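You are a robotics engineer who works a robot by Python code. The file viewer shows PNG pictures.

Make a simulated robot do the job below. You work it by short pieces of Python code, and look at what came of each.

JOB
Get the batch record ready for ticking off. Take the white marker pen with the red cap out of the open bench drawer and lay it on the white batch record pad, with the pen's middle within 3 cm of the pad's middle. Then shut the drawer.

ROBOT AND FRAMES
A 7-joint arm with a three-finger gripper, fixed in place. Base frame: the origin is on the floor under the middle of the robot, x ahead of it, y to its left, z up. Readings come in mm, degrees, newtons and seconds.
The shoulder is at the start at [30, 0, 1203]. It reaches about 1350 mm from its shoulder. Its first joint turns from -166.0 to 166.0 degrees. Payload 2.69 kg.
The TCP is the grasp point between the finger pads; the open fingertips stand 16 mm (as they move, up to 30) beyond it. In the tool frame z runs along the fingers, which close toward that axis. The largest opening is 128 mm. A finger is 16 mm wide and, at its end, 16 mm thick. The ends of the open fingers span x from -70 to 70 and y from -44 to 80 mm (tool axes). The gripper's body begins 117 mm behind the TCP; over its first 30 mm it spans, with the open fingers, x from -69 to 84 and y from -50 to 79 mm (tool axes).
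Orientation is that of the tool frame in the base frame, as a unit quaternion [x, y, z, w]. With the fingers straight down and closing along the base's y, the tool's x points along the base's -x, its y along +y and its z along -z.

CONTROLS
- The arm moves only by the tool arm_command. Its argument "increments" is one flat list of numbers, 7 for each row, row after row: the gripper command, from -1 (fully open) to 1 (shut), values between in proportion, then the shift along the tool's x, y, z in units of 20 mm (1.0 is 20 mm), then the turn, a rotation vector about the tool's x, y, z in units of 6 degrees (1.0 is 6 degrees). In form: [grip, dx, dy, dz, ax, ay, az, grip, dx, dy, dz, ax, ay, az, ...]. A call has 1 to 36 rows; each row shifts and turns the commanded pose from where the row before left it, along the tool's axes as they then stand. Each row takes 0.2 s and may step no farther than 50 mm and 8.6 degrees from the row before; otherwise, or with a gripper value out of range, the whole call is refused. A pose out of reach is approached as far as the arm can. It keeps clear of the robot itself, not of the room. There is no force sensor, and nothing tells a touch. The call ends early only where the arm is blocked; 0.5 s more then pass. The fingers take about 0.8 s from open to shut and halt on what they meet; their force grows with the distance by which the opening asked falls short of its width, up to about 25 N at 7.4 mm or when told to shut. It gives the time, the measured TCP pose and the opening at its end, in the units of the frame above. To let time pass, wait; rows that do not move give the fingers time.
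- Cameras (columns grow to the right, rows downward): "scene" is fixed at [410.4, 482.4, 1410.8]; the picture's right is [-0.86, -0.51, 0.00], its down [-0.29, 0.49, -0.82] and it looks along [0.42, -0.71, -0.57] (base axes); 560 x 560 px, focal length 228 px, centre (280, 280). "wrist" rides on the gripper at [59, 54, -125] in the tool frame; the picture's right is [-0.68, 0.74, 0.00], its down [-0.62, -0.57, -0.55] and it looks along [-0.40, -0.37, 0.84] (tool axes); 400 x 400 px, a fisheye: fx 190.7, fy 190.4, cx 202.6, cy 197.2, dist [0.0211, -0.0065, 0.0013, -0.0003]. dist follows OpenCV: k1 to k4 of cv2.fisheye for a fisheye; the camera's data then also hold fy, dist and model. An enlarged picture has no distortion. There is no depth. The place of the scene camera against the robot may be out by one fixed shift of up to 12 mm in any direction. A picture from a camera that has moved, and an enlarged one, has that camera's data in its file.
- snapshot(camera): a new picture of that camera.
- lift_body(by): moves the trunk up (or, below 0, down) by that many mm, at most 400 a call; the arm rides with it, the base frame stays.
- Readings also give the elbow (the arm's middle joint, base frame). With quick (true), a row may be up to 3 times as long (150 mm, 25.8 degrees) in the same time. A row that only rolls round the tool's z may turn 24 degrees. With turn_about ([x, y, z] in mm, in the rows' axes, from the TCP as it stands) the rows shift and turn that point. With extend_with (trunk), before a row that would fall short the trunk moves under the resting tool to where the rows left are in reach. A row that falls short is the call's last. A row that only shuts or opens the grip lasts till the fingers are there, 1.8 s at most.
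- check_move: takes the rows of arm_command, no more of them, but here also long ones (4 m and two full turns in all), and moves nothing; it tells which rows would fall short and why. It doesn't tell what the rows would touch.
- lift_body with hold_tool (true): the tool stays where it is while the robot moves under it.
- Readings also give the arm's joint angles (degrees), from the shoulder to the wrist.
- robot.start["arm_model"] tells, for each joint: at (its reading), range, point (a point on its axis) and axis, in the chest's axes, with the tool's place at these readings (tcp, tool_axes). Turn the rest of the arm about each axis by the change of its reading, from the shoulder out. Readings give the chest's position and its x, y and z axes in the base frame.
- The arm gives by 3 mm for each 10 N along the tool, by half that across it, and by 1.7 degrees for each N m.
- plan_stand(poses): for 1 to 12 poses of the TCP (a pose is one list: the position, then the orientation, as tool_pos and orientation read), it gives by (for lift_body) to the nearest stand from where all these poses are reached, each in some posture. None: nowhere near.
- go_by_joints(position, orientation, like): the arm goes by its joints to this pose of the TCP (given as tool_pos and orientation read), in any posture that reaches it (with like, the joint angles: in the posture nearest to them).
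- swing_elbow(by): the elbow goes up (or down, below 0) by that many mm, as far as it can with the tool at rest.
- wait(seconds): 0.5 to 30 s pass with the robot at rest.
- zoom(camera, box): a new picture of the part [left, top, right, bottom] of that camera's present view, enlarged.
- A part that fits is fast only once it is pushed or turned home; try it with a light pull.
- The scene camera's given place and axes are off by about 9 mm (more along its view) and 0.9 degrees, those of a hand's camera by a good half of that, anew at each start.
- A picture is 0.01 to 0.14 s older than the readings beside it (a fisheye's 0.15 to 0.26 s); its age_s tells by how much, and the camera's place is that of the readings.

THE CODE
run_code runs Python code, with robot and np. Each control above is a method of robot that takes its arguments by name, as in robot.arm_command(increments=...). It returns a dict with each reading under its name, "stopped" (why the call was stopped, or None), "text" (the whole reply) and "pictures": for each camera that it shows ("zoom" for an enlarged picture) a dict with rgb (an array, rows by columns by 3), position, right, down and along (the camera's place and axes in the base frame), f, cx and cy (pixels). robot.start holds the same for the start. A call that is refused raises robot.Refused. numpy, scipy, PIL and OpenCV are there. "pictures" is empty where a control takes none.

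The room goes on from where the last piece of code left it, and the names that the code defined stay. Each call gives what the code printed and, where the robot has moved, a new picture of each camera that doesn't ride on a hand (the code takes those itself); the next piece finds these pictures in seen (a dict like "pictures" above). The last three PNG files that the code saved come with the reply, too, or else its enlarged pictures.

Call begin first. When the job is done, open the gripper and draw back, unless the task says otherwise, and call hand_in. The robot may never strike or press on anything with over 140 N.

Request:
begin()

```text
The code runs in /workdir/runs/start0.
time_s: 0.0
tool_pos: [601.5, -312.8, 1125.4]
orientation: [0.0, 1.0, -0.001, 0.0]
opening: 128.4
joint angles: [28.7, 5.8, 28.6, 93.0, 0.0, 52.5, -28.7]
elbow: [224.4, -109.1, 1677.6]
trunk travel left (down, up): [-150.0, 200.0]
chest position: [0.3, -0.6, 1202.7]
chest axes: [[1.0, -0.0001, -0.0001], [0.0001, 1.0, 0.0], [0.0001, 0.0, 1.0]]
at 0 s; pictures: scene
```

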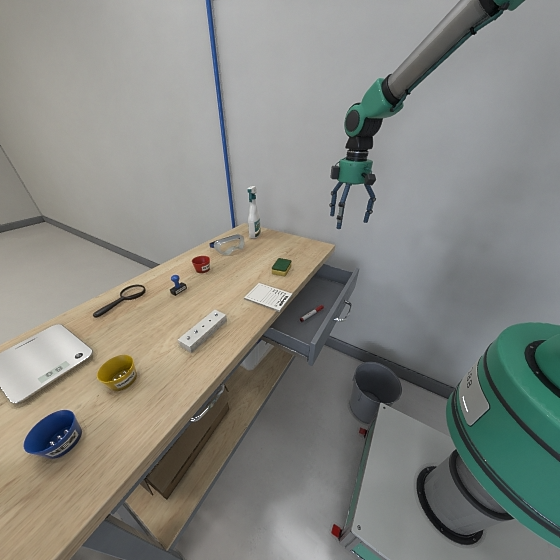

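```python
from PIL import Image
import json
print({k:v for k,v in robot.start.items() if k not in('pictures',)})
s=robot.start['pictures']['scene']
print({k:v for k,v in s.items() if k!='rgb'})
z=robot.zoom(camera='scene',box=[230,230,380,380])
print(z['text'])
Image.fromarray(z['pictures']['zoom']['rgb']).save('z1.png')
w=robot.snapshot(camera='wrist')
print({k:v for k,v in w['pictures']['wrist'].items() if k!='rgb'})
Image.fromarray(w['pictures']['wrist']['rgb']).resize((800,800),Image.LANCZOS).save('w.png')
```

```text
{'stopped': None, 'text': 'time_s: 0.0\ntool_pos: [601.5, -312.8, 1125.4]\norientation: [0.0, 1.0, -0.001, 0.0]\nopening: 128.4\njoint angles: [28.7, 5.8, 28.6, 93.0, 0.0, 52.5, -28.7]\nelbow: [224.4, -109.1, 1677.6]\ntrunk travel left (down, up): [-150.0, 200.0]\nchest position: [0.3, -0.6, 1202.7]\nchest axes: [[1.0, -0.0001, -0.0001], [0.0001, 1.0, 0.0], [0.0001, 0.0, 1.0]]', 'time_s': 0.0, 'tool_pos': [601.5, -312.8, 1125.4], 'orientation': [0.0, 1.0, -0.001, 0.0], 'opening': 128.4, 'joint angles': [28.7, 5.8, 28.6, 93.0, 0.0, 52.5, -28.7], 'elbow': [224.4, -109.1, 1677.6], 'trunk travel left (down, up)': [-150.0, 200.0], 'chest position': [0.3, -0.6, 1202.7], 'chest axes': [[1.0, -0.0001, -0.0001], [0.0001, 1.0, 0.0], [0.0001, 0.0, 1.0]], 'arm_model': {'at': [28.74, 5.79, 28.64, 93.03, 0.0, 52.54, -28.73], 'range': [[-164.0, 164.0], [-84.0, 118.0], [-26.0, 95.0], [2.0, 147.0], [-164.0, 164.0], [-115.0, 115.0], [-172.0, 172.0]], 'point': [[29.9, 0.0, -177.7], [29.9, 0.0, 0.3], [54.2, -13.3, 274.5], [223.4, -106.1, 476.4], [360.7, -181.4, 413.1], [601.5, -313.5, 202.6], [601.5, -313.5, 132.6]], 'axis': [[0.0001, 0.0, -1.0], [0.4809, 0.8768, 0.0], [0.4809, 0.8768, 0.0], [0.4809, 0.8768, 0.0], [0.696, -0.3817, -0.6082], [0.4808, 0.8768, 0.0], [0.0, 0.0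, -1.0]], 'slides': [False, False, False, False, False, False, False], 'tcp': [601.5, -313.5, -77.4], 'tool_axes': [[-1.0, 0.0002, 0.0], [0.0002, 1.0, 0.0], [0.0, 0.0, -1.0]]}}
{'position': array([ 410.4,  482.4, 1410.8]), 'right': array([-0.8597, -0.5108,  0.    ]), 'down': array([-0.2892,  0.4869, -0.8242]), 'along': array([ 0.421 , -0.7086, -0.5663]), 'f': 228.0, 'cx': 280.0, 'cy': 280.0, 'age_s': 0.037}
3.73 times; it has an f, cx and cy of its own
{'position': array([ 543.8, -260.2, 1249.7]), 'right': array([6.784e-01, 7.347e-01, 1.000e-04]), 'down': array([ 0.6147, -0.5678,  0.5474]), 'along': array([ 0.4022, -0.3713, -0.8369]), 'f': 190.7, 'cx': 202.6, 'cy': 197.2, 'fy': 190.4, 'dist': array([ 0.0211, -0.0065,  0.0013, -0.0003]), 'model': 'fisheye', 'age_s': 0.226}
at 0 s; pictures: z1.png, w.png
```

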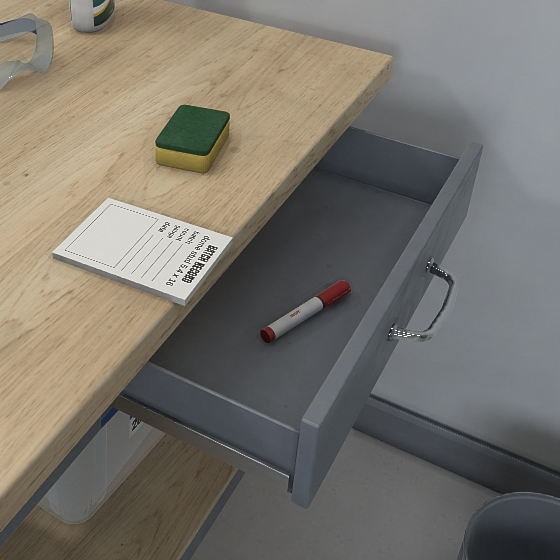

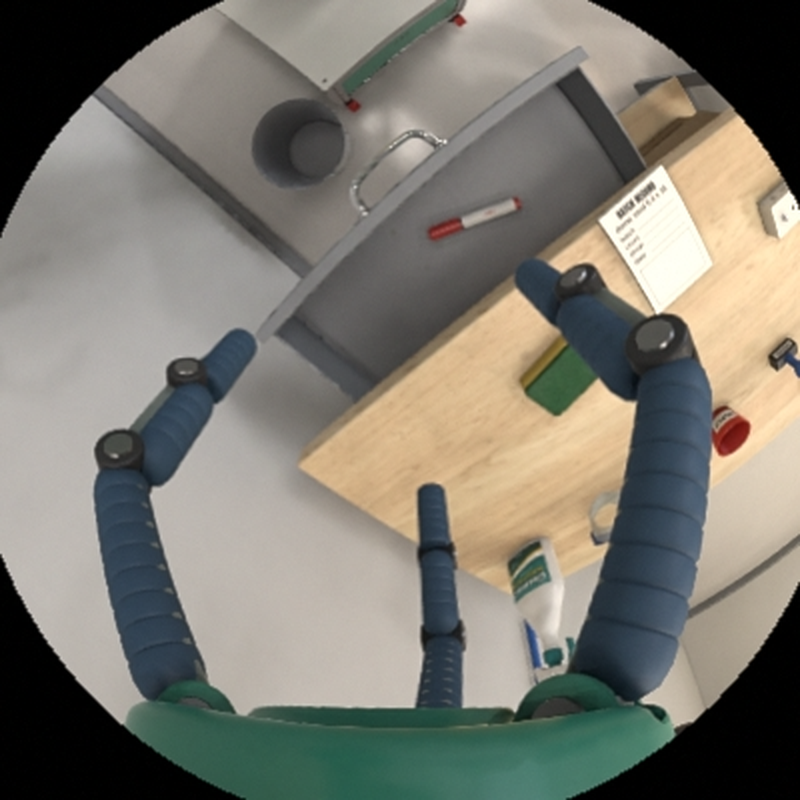

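```python
import cv2
from scipy.spatial.transform import Rotation as R
np.set_printoptions(precision=1,suppress=True)
def ray(p,u,v):
    if p.get('model')=='fisheye':
        K=np.array([[p['f'],0,p['cx']],[0,p['fy'],p['cy']],[0,0,1.]])
        xd=(u-p['cx'])/p['f']; yd=(v-p['cy'])/p['fy']
        td=np.hypot(xd,yd); t=td; k=p['dist']
        for _ in range(20):
            t=td/(1+k[0]*t**2+k[1]*t**4+k[2]*t**6+k[3]*t**8)
        d=np.array([np.sin(t)*xd/max(td,1e-9),np.sin(t)*yd/max(td,1e-9),np.cos(t)])
    else:
        d=np.array([(u-p['cx'])/p['f'],(v-p['cy'])/p.get('fy',p['f']),1.])
    w=d[0]*np.array(p['right'])+d[1]*np.array(p['down'])+d[2]*np.array(p['along'])
    return np.array(p['position'],float),w/np.linalg.norm(w)
def proj(p,X):
    d=np.array(X,float)-p['position']
    c=np.array([d@p['right'],d@p['down'],d@p['along']])
    if p.get('model')=='fisheye':
        r=np.hypot(c[0],c[1]); t=np.arctan2(r,c[2]); k=p['dist']
        td=t*(1+k[0]*t**2+k[1]*t**4+k[2]*t**6+k[3]*t**8)
        return np.array([p['cx']+p['f']*td*c[0]/r,p['cy']+p['fy']*td*c[1]/r])
    return np.array([p['cx']+p['f']*c[0]/c[2],p['cy']+p.get('fy',p['f'])*c[1]/c[2]])
def tri(*obs):
    A=np.zeros((3,3));b=np.zeros(3);rs=[ray(*o) for o in obs]
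    for o,d in rs:
        M=np.eye(3)-np.outer(d,d);A+=M;b+=M@o
    X=np.linalg.solve(A,b)
    return X,np.array([np.linalg.norm(np.cross(X-o,d)) for o,d in rs])
def onz(p,u,v,z):
    o,d=ray(p,u,v);return o+d*(z-o[2])/d[2]
Z1=z['pictures']['zoom'];W0=w['pictures']['wrist']
pts={'cap':((347,286),(430/2,234/2)),'tail':((266,336),(520/2,203/2)),
'padA':((233,237),(599/2,218/2)),'padB':((184,301),(662/2,166/2)),'padC':((53,252),(712/2,265/2)),'padD':((108,198),(659/2,312/2)),
'benchcorner':((392,56),(299/2,461/2)),'frontL':((305,421),(582/2,48/2)),'frontR':((478,144),(258/2,338/2)),
'h1':((432,266),(365/2,212/2)),'h2':((393,333),(443/2,144/2))}
for k,(a,b) in pts.items(): print(k,*tri((Z1,*a),(W0,*b)))
```

```text
cap [ 635.8 -291.4  725.4] [7.5 7.5]
tail [ 683.3 -167.5  721.1] [8.1 8.1]
padA [ 711.1 -132.1  873.5] [9.9 9.9]
padB [708.2 -28.4 868.9] [9. 9.]
padC [855.1 -19.2 870.2] [10.5 10.5]
padD [ 858.7 -120.3  873. ] [11. 11.]
benchcorner [ 711.  -602.6  882.6] [8.4 8.4]
frontL [563.1  -1.1 818.1] [13. 13.]
frontR [ 561.9 -523.5  830.3] [5. 5.]
h1 [ 551.5 -328.1  768.6] [5.2 5.2]
h2 [ 553.2 -201.6  764.9] [5.9 5.9]
at 0 s; pictures: none, as the robot has not moved
```

```python
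state={'pos':np.array(robot.start['tool_pos']),'q':np.array(robot.start['orientation']),'g':-1.0}
def upd(r):
    state['pos']=np.array(r['tool_pos']);state['q']=np.array(r['orientation']);state['last']=r
    return r
def rows_to(P,Rt,g=None,step=25,astep=6,p0=None,R0=None):
    p0=state['pos'] if p0 is None else p0
    R0=R.from_quat(state['q']) if R0 is None else R0
    g=state['g'] if g is None else g
    P=np.array(P,float); rv=(R0.inv()*Rt).as_rotvec()
    n=int(max(1,np.ceil(np.linalg.norm(P-p0)/step),np.ceil(np.degrees(np.linalg.norm(rv))/astep)))
    rows=[]
    for i in range(n):
        Ri=R0*R.from_rotvec(rv*i/n)
        d=Ri.inv().apply((P-p0)/n)/20
        rows.append([g,*d,*(np.degrees(rv)/n/6)])
    return rows
def send(rows,quiet=False):
    for i in range(0,len(rows),36):
        r=upd(robot.arm_command(increments=[float(x) for row in rows[i:i+36] for x in row]))
        state['g']=rows[min(i+35,len(rows)-1)][0]
        if r['stopped']: print('STOPPED',r['stopped']);break
    if not quiet: print('t',r['time_s'],'pos',r['tool_pos'],'q',r['orientation'],'open',r['opening'],'J',r['joint angles'])
    return r
def move(P,Rt=None,g=None,step=25,astep=6,quiet=False):
    Rt=R.from_quat(state['q']) if Rt is None else Rt
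    return send(rows_to(P,Rt,g,step,astep),quiet)
def grip(g,n=1):
    return send([[g,0,0,0,0,0,0]]*n)
RD=R.from_quat([0,1,0,0])
def ori(yaw,tilt=0):
    # yaw about base z, then tilt about base y (positive: fingers point toward +x)
    return R.from_euler('y',-tilt,degrees=True)*R.from_euler('z',yaw,degrees=True)*RD
shots={}
def snap(name,scale=2):
    r=robot.snapshot(camera='wrist');p=r['pictures']['wrist'];p['tp']=state['pos'].copy();p['tq']=state['q'].copy();shots[name]=p
    Image.fromarray(p['rgb']).resize((400*scale,400*scale),Image.LANCZOS).save(name+'.png');return p
def zsnap(name,box,cam='wrist'):
    r=robot.zoom(camera=cam,box=box);p=r['pictures']['zoom'];p['tp']=state['pos'].copy();p['tq']=state['q'].copy();shots[name]=p
    Image.fromarray(p['rgb']).save(name+'.png');return p
W0['tp']=state['pos'].copy();W0['tq']=state['q'].copy();shots['w0']=W0
move([620,-150,1020],ori(0))
robot.wait(seconds=0.5)
snap('w1')
p=zsnap('w1z',[100,40,300,240])
print({k:v for k,v in p.items() if k!='rgb'},p['rgb'].shape)
```

```text
t 2.1 pos [621.5, -150.9, 1020.9] q [0.0, 1.0, -0.002, -0.001] open 128.4 J [14.1, 6.0, 34.6, 98.5, -0.3, 40.8, -13.8]
{'position': array([ 560.3,  -96. , 1144.8]), 'right': array([0.7, 0.7, 0. ]), 'down': array([ 0.6, -0.6,  0.5]), 'along': array([ 0.4, -0.4, -0.8]), 'f': 258.9, 'cx': 206.5, 'cy': 325.8, 'age_s': 0.225, 'tp': array([ 621.5, -150.9, 1020.9]), 'tq': array([ 0.,  1., -0., -0.])} (400, 400, 3)
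at 3 s; pictures: scene, w1.png, w1z.png
```

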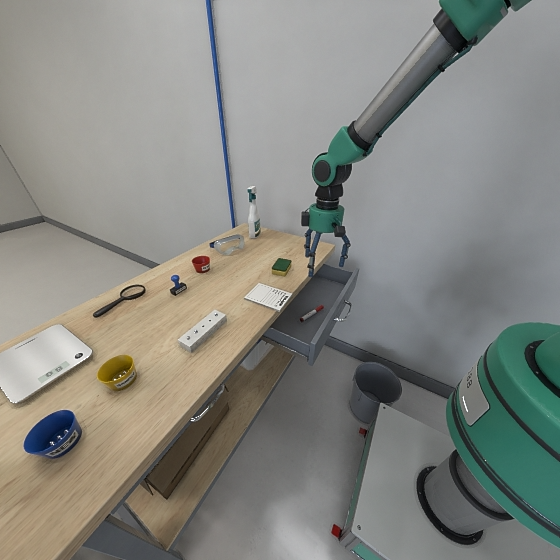

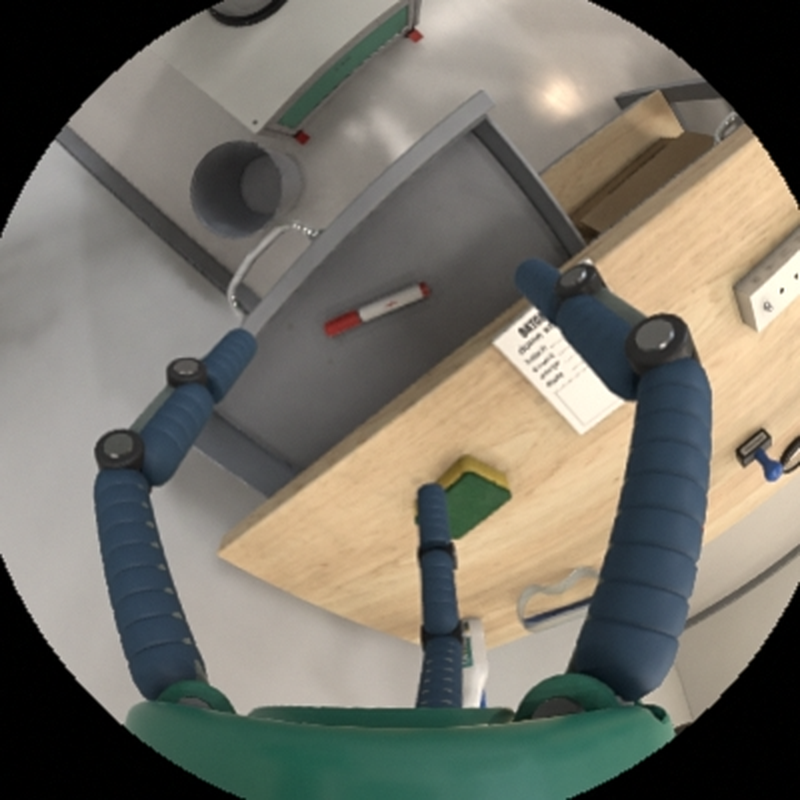

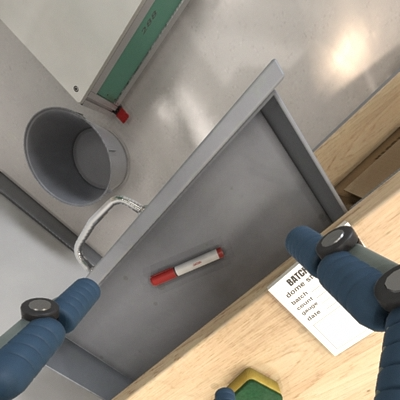

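```python
move([640,-60,1020],ori(70)); robot.wait(seconds=0.5); snap('w2')
move([640,-330,1000],ori(70)); robot.wait(seconds=0.5); snap('w3')
move([760,-150,1020],ori(70)); robot.wait(seconds=0.5); snap('w4')
```

```text
t 5.4 pos [638.8, -58.4, 1020.8] q [-0.573, 0.82, 0.001, 0.0] open 128.4 J [5.6, 6.2, 34.6, 98.3, 0.2, 40.8, -75.8]
t 8.6 pos [640.8, -330.3, 995.8] q [-0.572, 0.82, 0.004, 0.002] open 128.4 J [28.6, 16.2, 32.6, 87.9, 0.6, 43.5, -98.9]
t 11.3 pos [761.3, -149.4, 1022.4] q [-0.574, 0.819, -0.002, -0.002] open 128.4 J [11.5, 20.3, 29.5, 81.7, -0.4, 48.5, -81.3]
at 12 s; pictures: scene, w2.png, w3.png, w4.png
```

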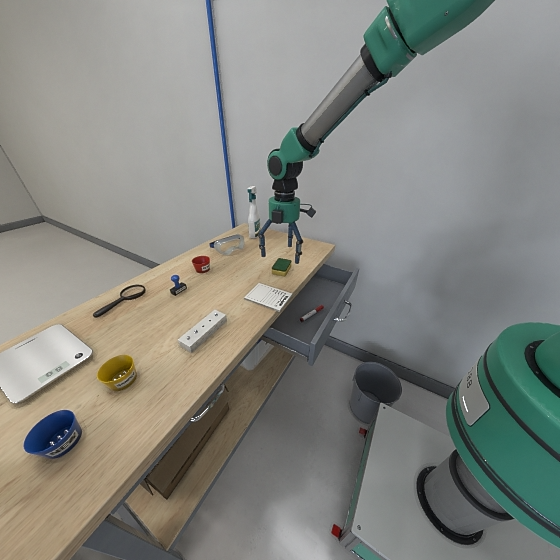

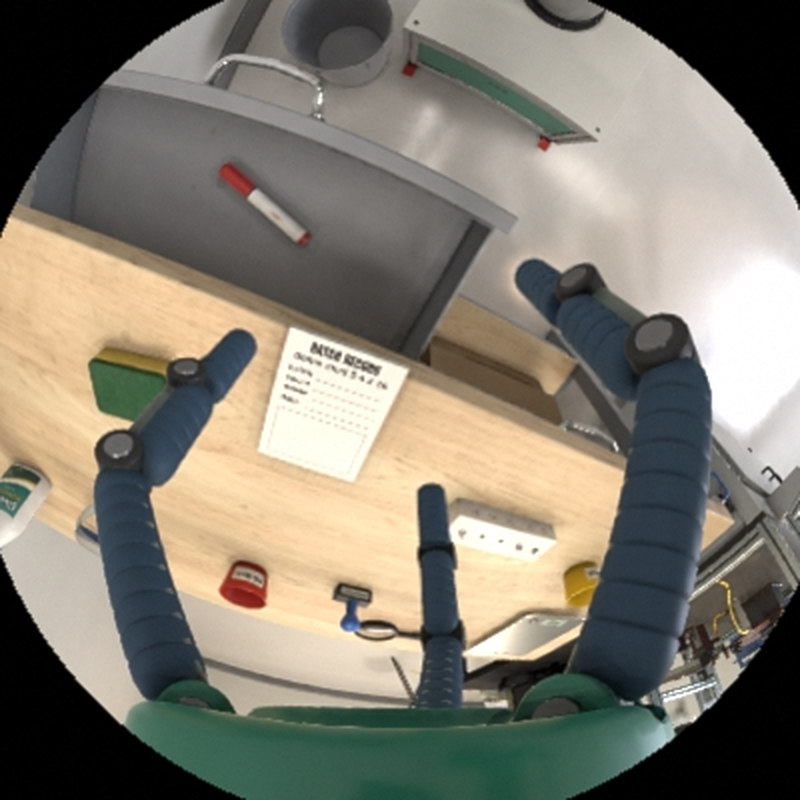

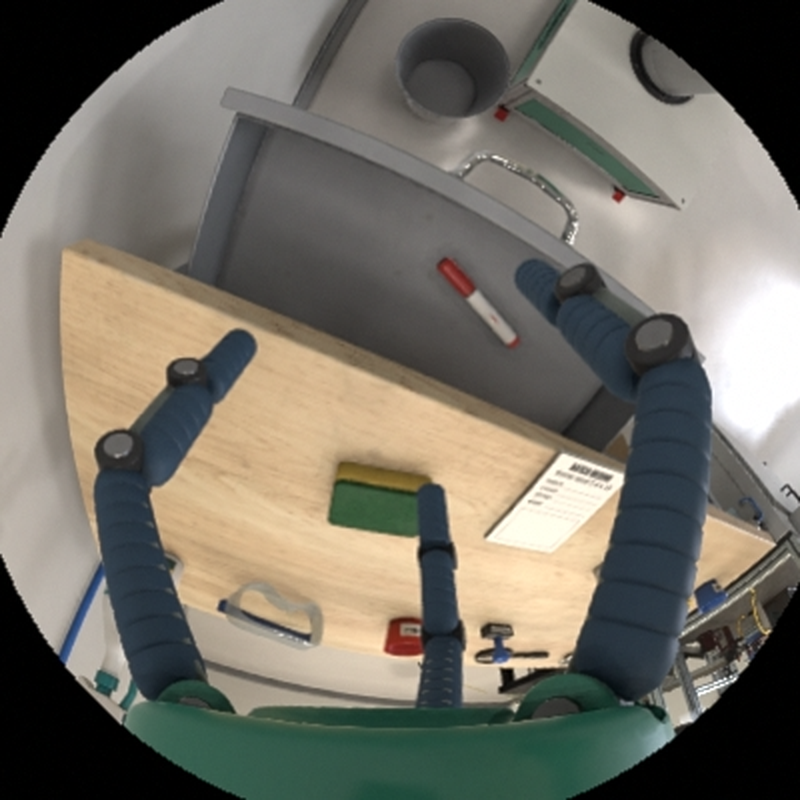

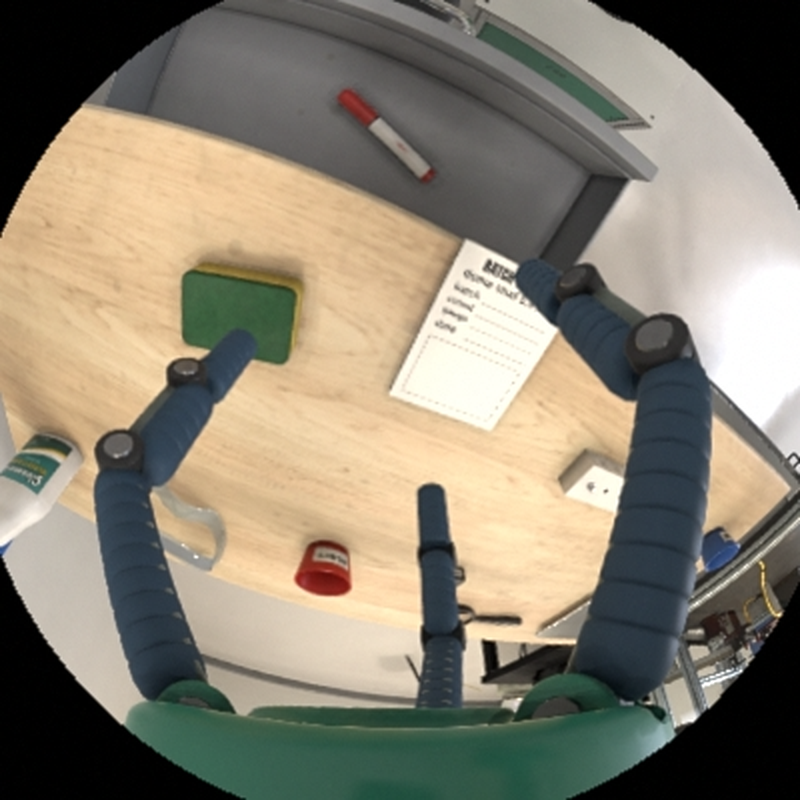

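```python
from scipy.optimize import least_squares
obs={
'cap':{'w0':(429,235),'w1':(325,331),'w2':(223,168),'w3':(442,261),'w4':(341,94)},
'tail':{'w0':(521,203),'w1':(430,288),'w2':(308,242),'w3':(516,345),'w4':(431,179)},
'padA':{'w0':(599,218),'w1':(493,343),'w2':(290,327),'w3':(560,453),'w4':(466,240)},
'padB':{'w0':(662,166),'w2':(409,367)},
'padC':{'w0':(712,265),'w2':(354,481),'w3':(549,553),'w4':(489,431)},
'padD':{'w0':(659,312),'w1':(581,434),'w2':(259,451),'w3':(487,540),'w4':(391,395)},
'bench':{'w0':(299,465),'w1':(218,554),'w3':(63,250)},
'fLout':{'w0':(580,46),'w1':(482,90),'w2':(517,218),'w4':(657,168)},
'fLin':{'w0':(586,57),'w1':(492,106),'w2':(508,233),'w4':(650,181)},
'fRout':{'w3':(228,87),'w0':(257,334)},
'fRin':{'w3':(221,105),'w0':(264,341)},
'h1':{'w0':(365,213),'w3':(458,176),'w2':(209,84)},
'h2':{'w0':(443,144),'w1':(318,234),'w2':(318,118),'w3':(568,242)},
}
def corr(p,x):
    Rt=R.from_quat(p['tq']);dR=Rt*R.from_rotvec(x[:3])*Rt.inv()
    q=dict(p);q['position']=p['position']+Rt.apply(x[3:6])
    for k in('right','down','along'):q[k]=dR.apply(p[k])
    return q
def px(uv): return (uv[0]/2-0.25,uv[1]/2-0.25)
X0={}
for k,o in obs.items():
    X,e=tri(*[(shots[n],*px(uv)) for n,uv in o.items()]);X0[k]=X;print(k,X,e)
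keys=list(obs)
def res(x):
    r=list(x[:3]/np.radians(0.5)*0.7)+list(x[3:6]/4*0.7)
    for i,k in enumerate(keys):
        for n,uv in obs[k].items():
            r+=list(proj(corr(shots[n],x),x[6+3*i:9+3*i])-px(uv))
    return np.array(r)
sol=least_squares(res,np.r_[np.zeros(6),np.concatenate([X0[k] for k in keys])],loss='soft_l1',x_scale='jac')
cal=sol.x[:6];print(np.degrees(cal[:3]),cal[3:],np.std(res(sol.x)))
PT={k:sol.x[6+3*i:9+3*i] for i,k in enumerate(keys)}
for k in keys:print(k,PT[k],tri(*[(corr(shots[n],cal),*px(uv)) for n,uv in obs[k].items()])[1])
```

```text
cap [ 635.  -292.1  713.8] [6.5 5.8 7.  3.4 3.9]
tail [ 680.3 -162.6  715. ] [5.5 3.4 5.4 3.2 2.3]
padA [ 709.6 -129.   864.2] [5.9 4.3 6.1 1.2 2.5]
padB [708.6 -19.  850. ] [3. 3.]
padC [853.1 -12.6 861.3] [5.8 4.  1.7 0.8]
padD [ 852.5 -117.7  868.1] [5.  4.2 5.6 1.7 3.3]
bench [ 718.6 -626.3  860. ] [3.9 1.3 4.1]
fLout [549.1   5.9 802.1] [2.7 3.9 6.2 1.1]
fLin [564.9   4.8 801.8] [4.5 5.1 7.2 2.9]
fRout [ 554.4 -531.3  811.3] [2.7 2.7]
fRin [ 568.5 -522.6  827. ] [4.2 4.2]
h1 [ 549.9 -327.   752.7] [6.3 3.6 4.8]
h2 [ 547.6 -199.2  757. ] [2.8 3.7 6.3 1.8]
[-0.2 -0.   0.8] [ 1.1  6.8 -0.3] 0.470742570810811
cap [ 628.7 -288.2  713.9] [0.7 1.8 1.9 0.6 1.4]
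tail [ 675.6 -159.3  714.9] [1.4 1.5 0.3 0.7 1.8]
padA [ 705.6 -126.4  864.4] [1.5 0.5 1.3 1.4 0.8]
padB [703.1 -19.5 857. ] [1.7 1.7]
padC [850.8 -12.1 860.4] [1.3 1.3 1.3 1.5]
padD [ 850.4 -116.8  866.2] [0.2 1.1 1.2 0.6 0.4]
bench [ 714.  -630.8  853.1] [1.3 0.9 2.2]
fLout [547.8   7.9 811.1] [1.2 1.1 0.9 1.9]
fLin [563.1   6.3 811.4] [1.5 1.  2.2 0.8]
fRout [ 546.3 -536.8  792.9] [1.1 1.1]
fRin [ 562.3 -538.4  790.3] [0.6 0.6]
h1 [ 542.8 -321.9  754.5] [2.  1.5 0.7]
h2 [ 543.  -193.9  755.3] [3.2 1.5 0.9 2.5]
at 12 s; pictures: none, as the robot has not moved
```

```python
move([650,-150,1020],ori(0)); 
def gz(name):
    c=proj(s,state['pos']+[0,0,70]);return zsnap(name,[int(c[0]-47),int(c[1]-47),int(c[0]+47),int(c[1]+47)],'scene')
gz('g0')
grip(0.2);robot.wait(seconds=0.5);gz('g1');snap('f1')
grip(0.55);robot.wait(seconds=0.5);gz('g2');snap('f2')
im=np.hstack([shots[k]['rgb'] for k in('g0','g1','g2')]);Image.fromarray(im).save('gg.png')
Image.open('f1.png').save('f1b.png');Image.open('f2.png').save('f2b.png')
```

```text
t 14.7 pos [647.9, -150.7, 1018.4] q [0.001, 1.0, -0.002, 0.006] open 128.4 J [13.7, 8.4, 34.2, 95.6, -0.2, 41.2, -13.5]
t 16.0 pos [648.3, -150.8, 1018.2] q [0.0, 1.0, -0.001, 0.003] open 50.9 J [13.7, 8.6, 34.1, 95.5, 0.0, 41.5, -13.7]
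t 17.3 pos [648.4, -150.8, 1017.9] q [0.0, 1.0, -0.001, 0.003] open 28.4 J [13.7, 8.6, 34.1, 95.5, 0.0, 41.4, -13.7]
at 18 s; pictures: scene, gg.png, f1b.png, f2b.png
```

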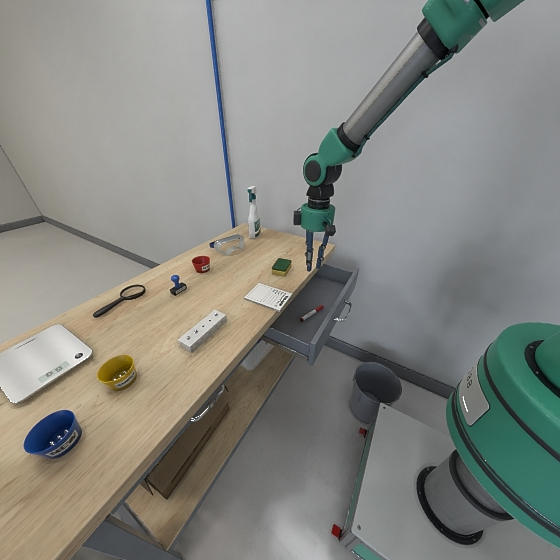

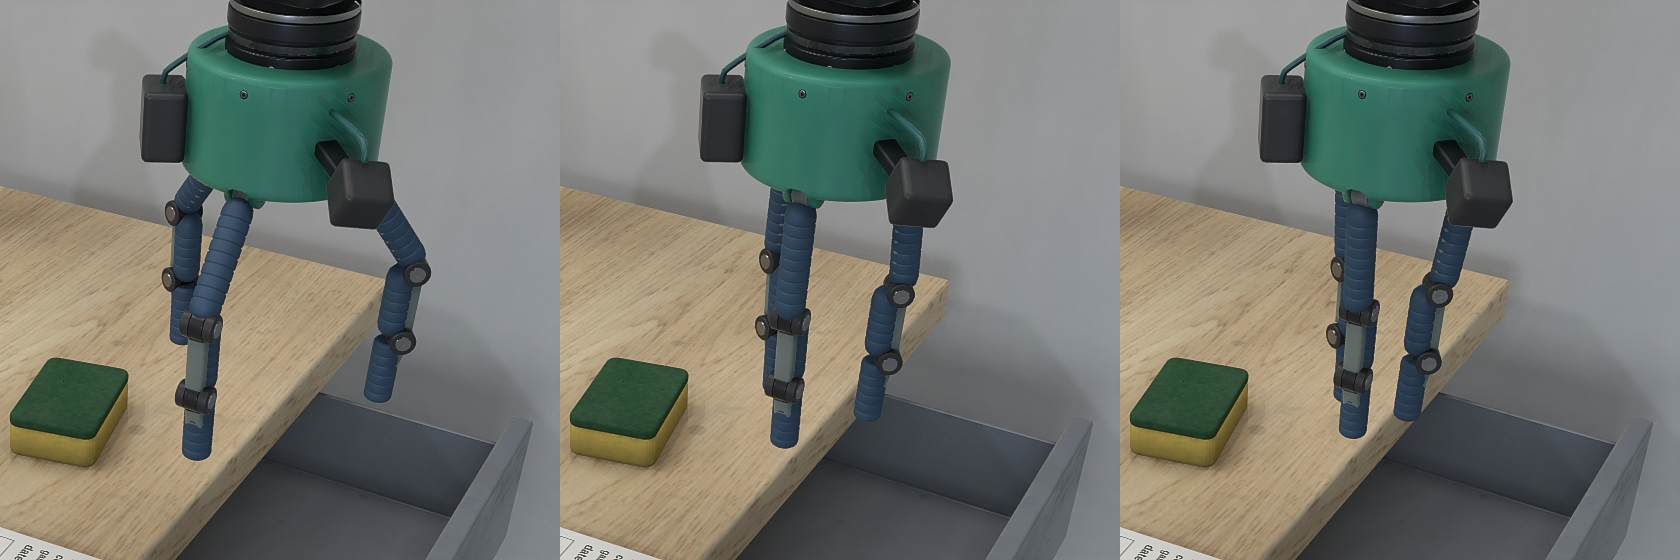

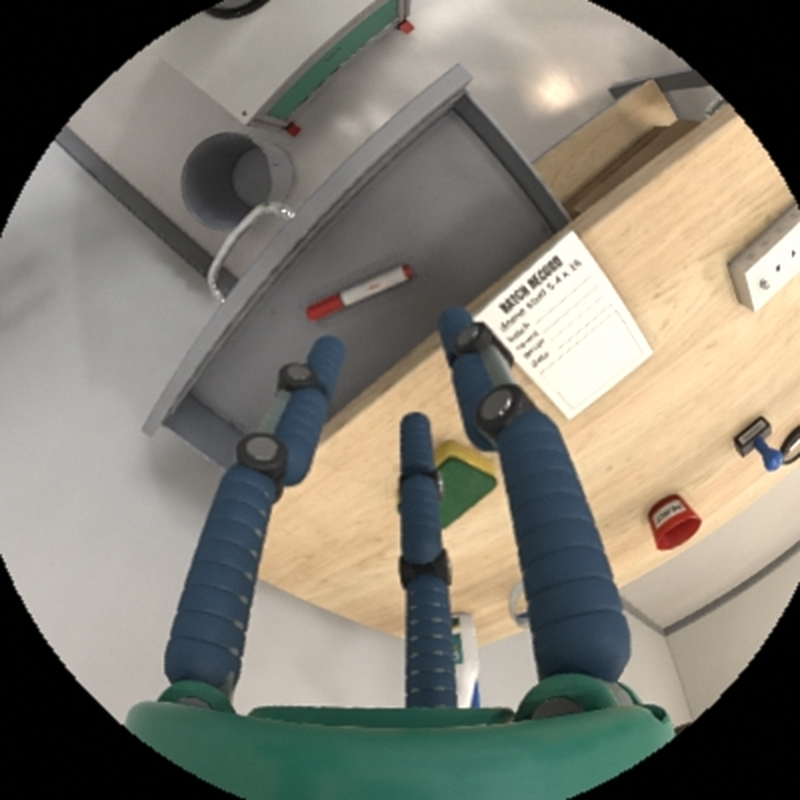

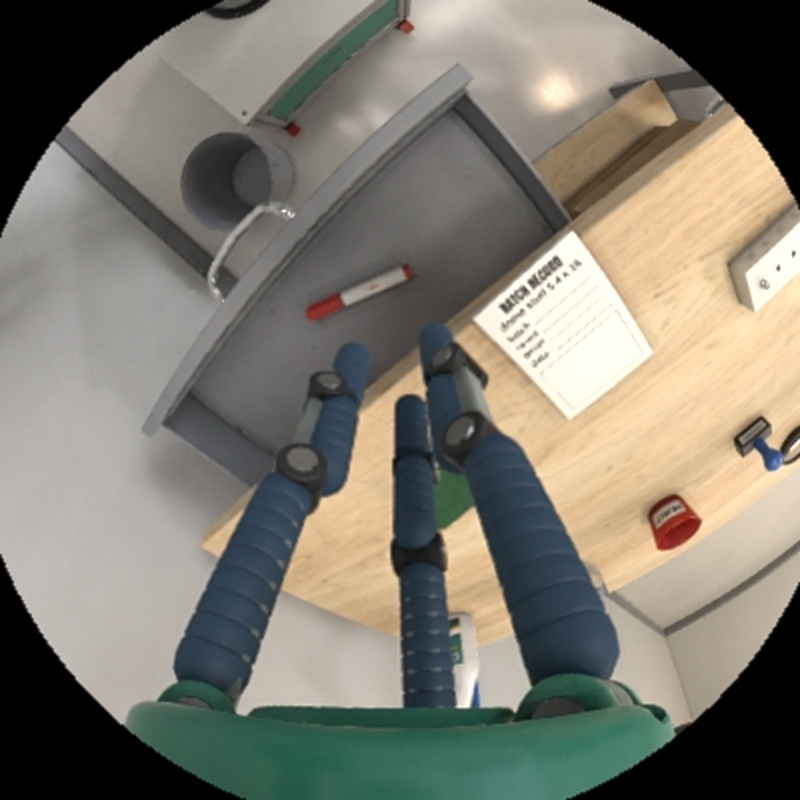

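```python
# fingertip reach from scene zooms (right finger: tool azimuth -30 deg)
for n,uv,op in(('g0',(378,398),128.4),('g1',(308,416),50.9),('g2',(287,417),28.4)):
    p=shots[n];Rt=R.from_quat(p['tq']);r=op/2+8
    f=lambda zz:proj(p,p['tp']+Rt.apply([r*.866,-r*.5,zz]))
    print(n,uv,f(16),f(30))
grip(0.1)
move([645,-225,940],ori(130),astep=7);robot.wait(seconds=0.5);snap('w5');zsnap('w5z',[130,70,290,230])
```

```text
g0 (378, 398) [392.9 419.9] [389.3 440.4]
g1 (308, 416) [324.8 418.8] [322.  439.3]
g2 (287, 417) [305. 419.] [302.4 439.5]
t 18.6 pos [645.6, -150.8, 1017.7] q [0.0, 1.0, -0.001, 0.003] open 57.3 J [13.7, 8.6, 34.1, 95.5, 0.0, 41.5, -13.7]
t 22.9 pos [646.0, -224.6, 940.7] q [0.907, -0.421, -0.001, -0.004] open 57.3 J [20.2, 15.5, 36.6, 91.5, 0.7, 36.5, -151.1]
at 23 s; pictures: scene, w5.png, w5z.png
```

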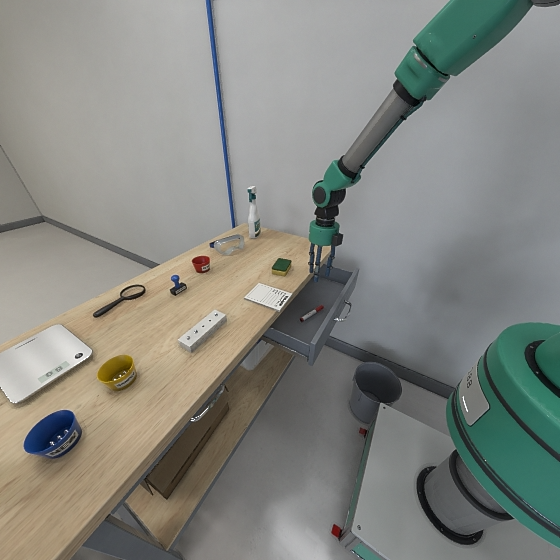

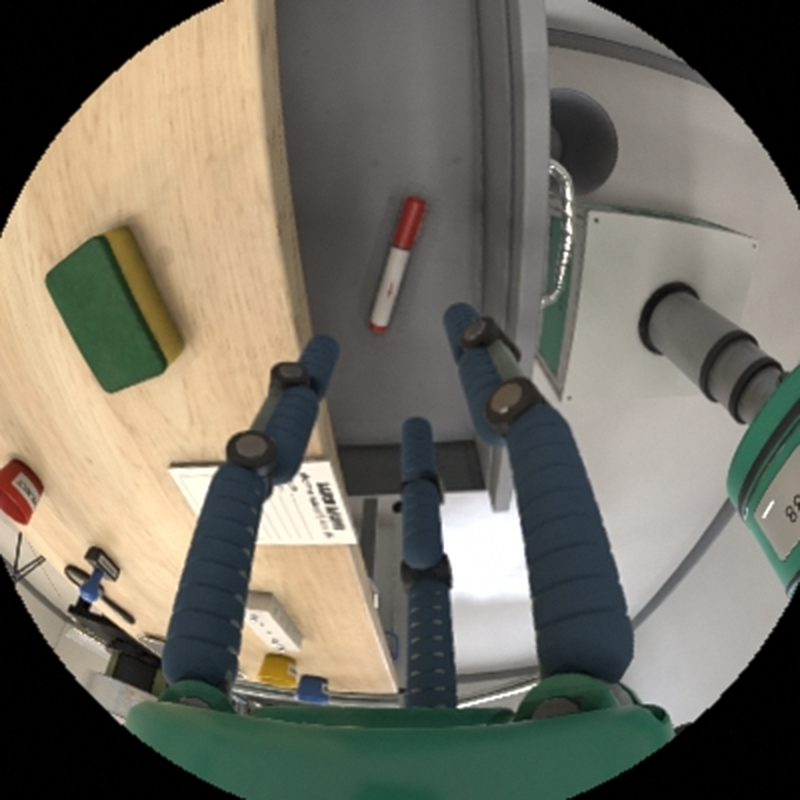

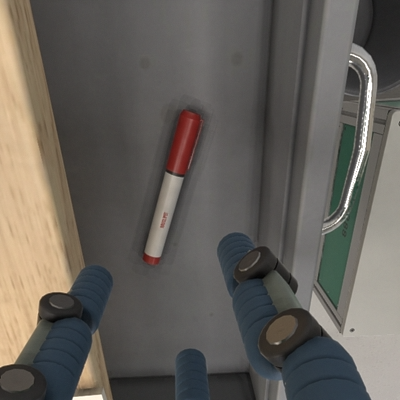

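```python
for k,uv in {'cap':(416,198),'tail':(377,332),'padA':(330,461),'padB':(356,543),'padD':(168,468),'fLin':(494,510),'fLout':(509,510),'h2':(540,304)}.items(): obs[k]['w5']=uv
for k,uv in {'cap':(307,315),'tail':(412,270),'padA':(473,319),'padB':(573,231),'padC':(652,351),'padD':(569,418),'fLout':(459,64),'fLin':(471,78),'h2':(293,215),'fRout':(142,429),'fRin':(151,437)}.items(): obs[k]['f1']=uv
obs['bench']['f2']=(201,545)
def bundle(x0=None):
    global cal,PT,keys
    keys=list(obs)
    X0=[tri(*[(shots[n],*px(uv)) for n,uv in obs[k].items()])[0] for k in keys]
    sol=least_squares(res,np.r_[np.zeros(6),np.concatenate(X0)],loss='soft_l1',x_scale='jac')
    cal=sol.x[:6];print(np.degrees(cal[:3]),cal[3:],np.std(res(sol.x)))
    PT={k:sol.x[6+3*i:9+3*i] for i,k in enumerate(keys)}
    for k in keys:print(k,PT[k],tri(*[(corr(shots[n],cal),*px(uv)) for n,uv in obs[k].items()])[1])
bundle()
p=corr(shots['w5'],cal)
for uv in[(258,20),(272,200),(295,340),(380,650)]: print('edge',onz(p,*px(uv),PT['bench'][2]))
p=corr(shots['w5z'],cal)
a=onz(p,191,112,PT['cap'][2]);b=onz(p,150,262,PT['cap'][2]);print(a,b,np.linalg.norm(a-b))
print('dia',np.linalg.norm(onz(p,161,190,714)-onz(p,179,195,714)),np.linalg.norm(onz(p,172,145,714)-onz(p,194,151,714)))
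```

```text
[-0.3 -0.1  0.8] [1.8 6.5 0.1] 0.8624259990218992
cap [ 628.8 -287.8  714. ] [0.6 1.7 1.8 0.5 1.4 2.3 2.4]
tail [ 675.2 -159.1  715.9] [1.6 1.8 0.5 0.4 1.9 0.6 0.7]
padA [ 704.8 -126.6  865.4] [1.5 0.3 1.3 1.9 0.3 1.1 0.7]
padB [700.  -21.8 864.9] [1.9 2.2 0.6 0.3]
padC [850.4 -12.1 860. ] [1.3 1.1 1.6 1.3 1.1]
padD [ 850.9 -117.1  865.4] [0.7 1.  1.  1.  0.1 1.3 1.3]
bench [ 712.5 -628.4  854.3] [0.8 1.6 2.2 1.5]
fLout [547.6   7.2 812.6] [1.4 1.2 1.  1.9 0.9 0.1]
fLin [563.    6.2 811.7] [1.4 0.9 2.1 0.6 0.1 0.2]
fRout [ 546.9 -526.5  811.6] [1.6 1.9 0.5]
fRin [ 562.3 -525.4  813.8] [1.  1.8 0.9]
h1 [ 542.7 -321.8  753.8] [2.  1.7 0.7]
h2 [ 541.1 -195.2  755.8] [ 6.3  4.2  4.2  2.1 12.8  0.6]
edge [ 709.9 -411.2  854.3]
edge [ 711.9 -304.5  854.3]
edge [ 712.9 -218.2  854.3]
edge [715.5 318.3 854.3]
[ 629.7 -286.7  714. ] [ 675.5 -158.3  714. ] 136.314025019612
dia 16.732231646810064 19.230999104727537
at 23 s; pictures: none, as the robot has not moved
```

```python
move([644,-217,860],ori(130),step=15)
move([645,-217,790],ori(130),step=12);robot.wait(seconds=0.5);snap('w6');zsnap('w6z',[130,70,290,230])
c=proj(s,[645,-217,790]);zsnap('s6',[int(c[0]-47),int(c[1]-57),int(c[0]+47),int(c[1]+37)],'scene')
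p=corr(shots['w6z'],cal);print(proj(p,PT['cap']),proj(p,PT['tail']))
```

```text
t 25.1 pos [645.1, -217.9, 858.5] q [0.907, -0.422, 0.003, -0.001] open 57.3 J [19.5, 20.7, 39.7, 89.8, 0.1, 29.6, -149.8]
t 26.8 pos [645.0, -217.9, 791.5] q [0.907, -0.422, -0.002, 0.003] open 57.3 J [19.4, 26.4, 41.6, 86.7, -0.8, 25.5, -148.8]
[196.4 121.7] [131.3 348.8]
at 27 s; pictures: scene, w6.png, w6z.png, s6.png
```

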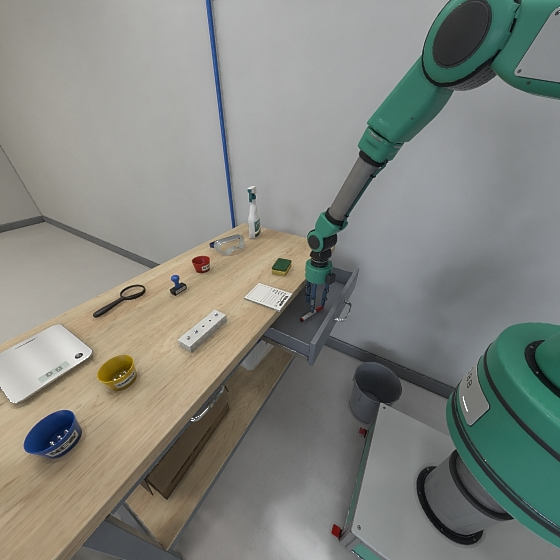

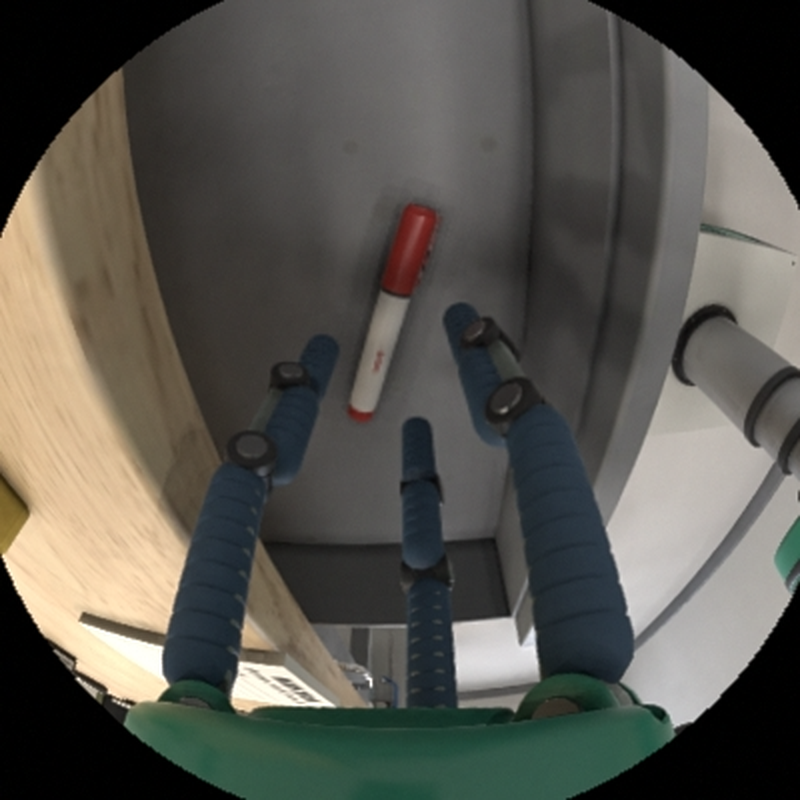

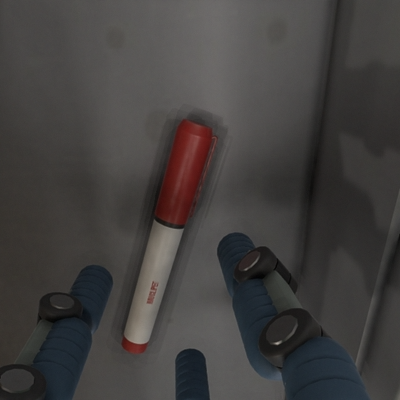

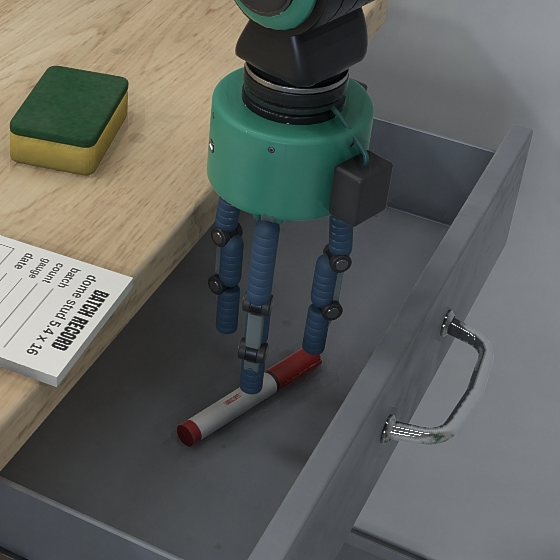

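```python
move([646.5,-217,755],ori(130),step=8)
move([646.5,-217,739],ori(130),step=4);robot.wait(seconds=0.5);snap('w7');zsnap('w7z',[130,100,290,260])
c=proj(s,[645,-217,760]);zsnap('s7',[int(c[0]-47),int(c[1]-57),int(c[0]+47),int(c[1]+37)],'scene')
p=corr(shots['w7z'],cal);print(proj(p,PT['cap']),proj(p,PT['tail']))
```

```text
t 28.8 pos [647.3, -217.0, 754.3] q [0.905, -0.426, -0.001, 0.004] open 57.3 J [19.3, 29.7, 42.4, 84.7, -0.8, 23.4, -148.1]
t 30.0 pos [645.2, -217.6, 739.5] q [0.907, -0.422, 0.002, -0.004] open 57.3 J [19.7, 30.7, 43.0, 84.2, 1.2, 21.9, -150.8]
[210.2  33.5] [120.5 329.4]
at 30 s; pictures: scene, w7.png, w7z.png, s7.png
```

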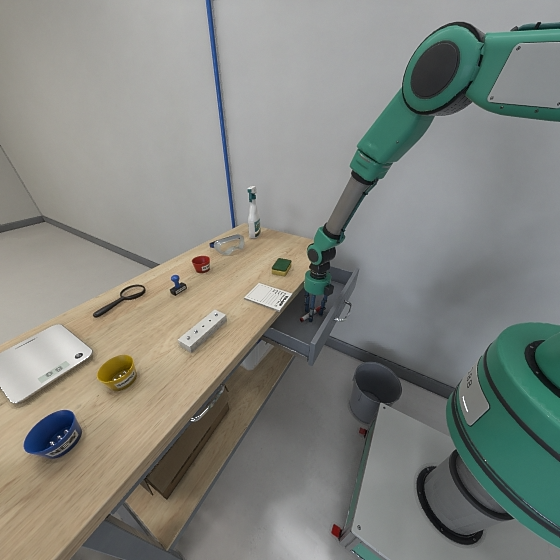

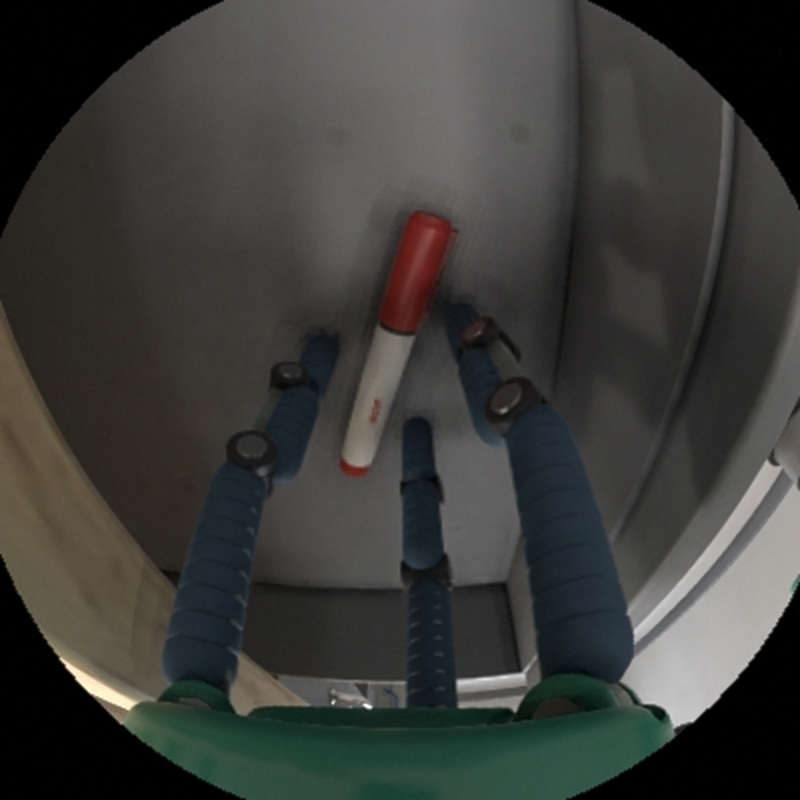

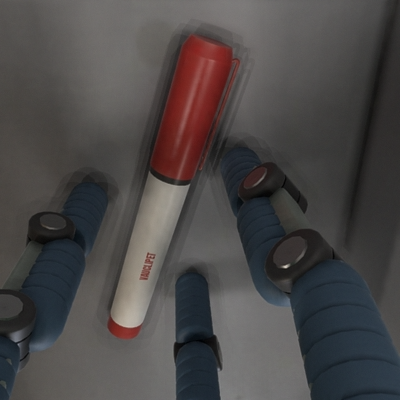

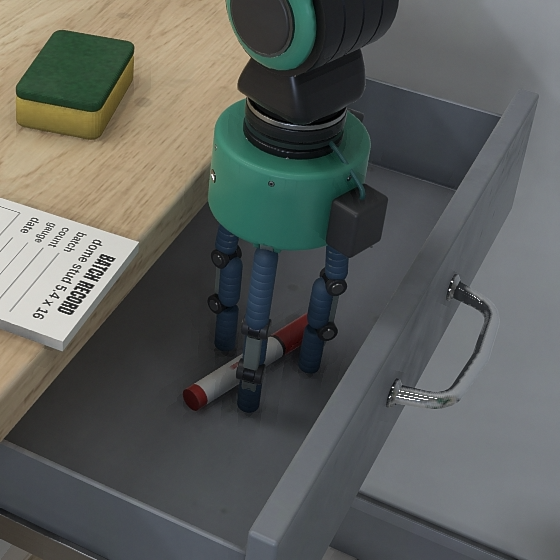

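```python
C=lambda n:corr(shots[n],cal)
X,e=tri((C('w5z'),175,174),(C('w6z'),169,223),(C('w7z'),169,179),(C('f1'),*px((341,299))),(C('w2'),*px((250,194))),(C('w3'),*px((471,293))),(C('w4'),*px((373,123))));print('cap edge top',X,e)
a=onz(C('w7z'),208,40,715);b=onz(C('w7z'),123,331,715);m=onz(C('w7z'),169,176,718)
u=(b-a)/np.linalg.norm(b-a);n=np.array([u[1],-u[0],0]);print(a,b,m,np.degrees(np.arctan2(u[1],u[0])))
print('axis along from capedge',(state['pos']-m)@u,'across',(state['pos']-a)@n,'from mid',(state['pos']-(a+b)/2)@u)
Rt=R.from_quat(state['q'])
for az in(-30,90,210):
    r=36.6;T=state['pos']+Rt.apply([r*np.cos(np.radians(az)),r*np.sin(np.radians(az)),25]);print(az,T,proj(C('w7z'),T),proj(shots['w7z'],T))
```

```text
cap edge top [ 644.9 -242.   720.5] [0.8 0.4 1.5 3.2 1.9 1.4 1.7]
[ 629.6 -286.1  715. ] [ 674.4 -157.   715. ] [ 645.4 -240.6  718. ] 70.84971037078029
axis along from capedge 21.66973617507967 across -7.708367747582484 from mid 1.503034939341479
-30 [ 679.8 -229.9  714.7] [ 86.4 201.4] [ 92.8 186.4]
90 [ 617.4 -241.   714.2] [241.3 167.3] [251.7 153.2]
210 [ 639.  -181.4  714.7] [191.5 290. ] [197.5 279.7]
at 30 s; pictures: none, as the robot has not moved
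```

```python
T=state['pos']+5*u+1.5*n;T[2]=736.5
move(T,ori(130.5),step=3);robot.wait(seconds=0.5)
send([[g,0,0,0,0,0,0] for g in(0.25,0.4,0.5,0.6,0.7,0.75,0.75,0.75)])
upd(robot.wait(seconds=0.5));print(state['last']['opening'],state['pos'])
zsnap('w8z',[130,100,290,260])
c=proj(s,[645,-217,760]);_=zsnap('s8',[int(c[0]-47),int(c[1]-57),int(c[0]+47),int(c[1]+37)],'scene')
```

```text
t 31.3 pos [648.6, -213.1, 737.8] q [0.909, -0.418, 0.0, 0.0] open 57.9 J [19.0, 31.2, 42.8, 83.7, -0.2, 22.2, -149.5]
t 35.0 pos [648.5, -212.8, 736.3] q [0.909, -0.417, 0.0, 0.0] open 25.8 J [19.0, 31.2, 42.8, 83.7, 0.0, 22.2, -149.7]
25.8 [ 648.5 -212.8  736.3]
at 36 s; pictures: scene, w8z.png, s8.png
```

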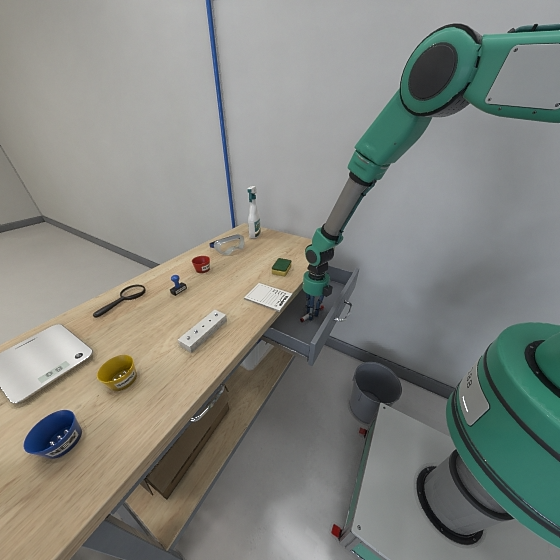

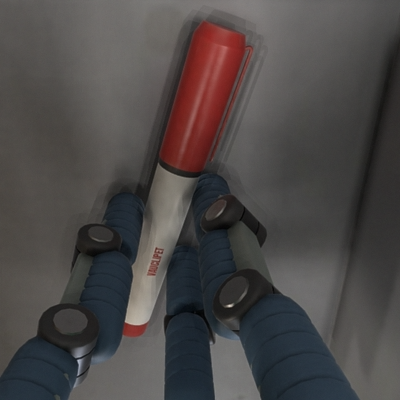

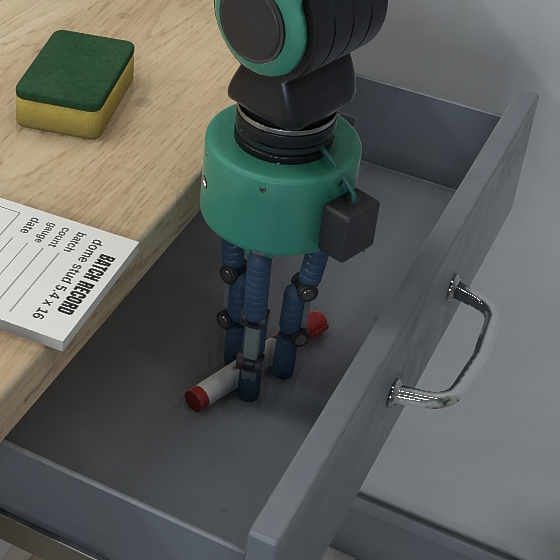

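```python
RG=R.from_quat(state['q'])
move([645,-213,775],RG,step=8);robot.wait(seconds=0.5)
zsnap('w9z',[130,100,290,260])
c=proj(s,[645,-217,760]);_=zsnap('s9',[int(c[0]-47),int(c[1]-57),int(c[0]+47),int(c[1]+37)],'scene')
```

```text
t 37.1 pos [646.2, -213.2, 776.0] q [0.909, -0.417, 0.0, 0.0] open 25.8 J [19.1, 27.5, 42.1, 86.2, 0.0, 24.2, -149.8]
at 38 s; pictures: scene, w9z.png, s9.png
```

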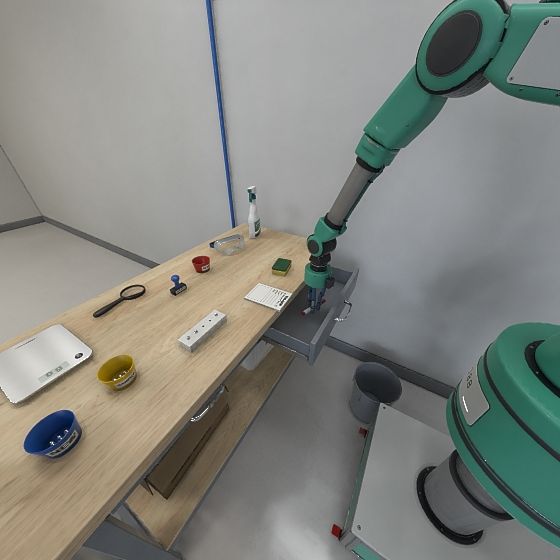

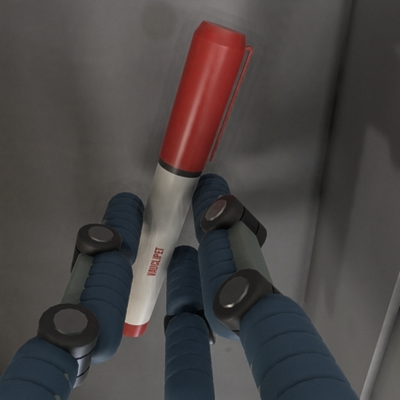

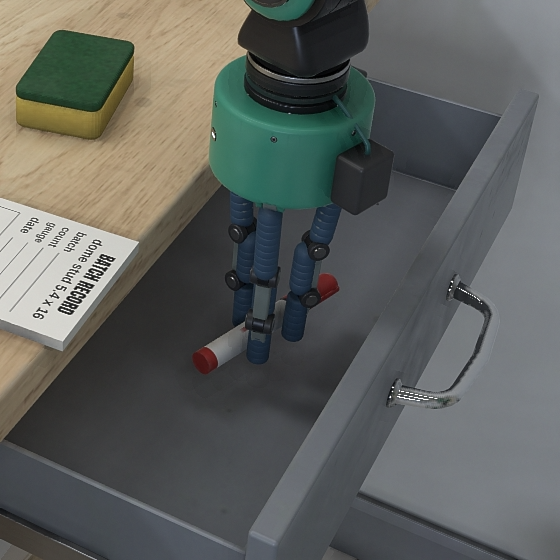

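```python
p=C('w9z');zc=p['tp'][2]-22.5
a=onz(p,223,30,zc);b=onz(p,129,330,zc);Rt=R.from_quat(p['tq'])
pen_t=Rt.inv().apply((a+b)/2-p['tp']);pen_u=Rt.inv().apply((b-a)/np.linalg.norm(b-a));print(a,b,np.linalg.norm(b-a),pen_t,np.degrees(np.arctan2(*(b-a)[1::-1])))
move([640,-213,960],RG,step=15)
padc=np.mean([PT[k] for k in('padA','padB','padC','padD')],0);print(padc)
RP=ori(63.5)
Tp=padc-RP.apply(pen_t);print(Tp)
move([Tp[0],Tp[1],960],RP,step=15,astep=5);robot.wait(seconds=0.5)
snap('w10');zsnap('w10z',[110,70,310,270])
```

```text
[ 624.6 -284.8  753.5] [ 668.9 -156.2  753.5] 135.97470900702947 [ 5.9  4.4 22.5] 71.02672037549875
t 40.7 pos [639.1, -213.6, 959.8] q [0.909, -0.417, 0.0, 0.0] open 25.8 J [19.3, 13.1, 36.2, 93.4, 0.0, 37.3, -150.1]
[776.5 -69.4 863.9]
[783.1 -66.1 886.4]
t 43.9 pos [784.4, -66.2, 959.0] q [-0.525, 0.851, -0.002, -0.001] open 25.8 J [5.0, 24.6, 31.3, 79.6, -0.3, 44.4, -68.1]
at 44 s; pictures: scene, w10.png, w10z.png
```

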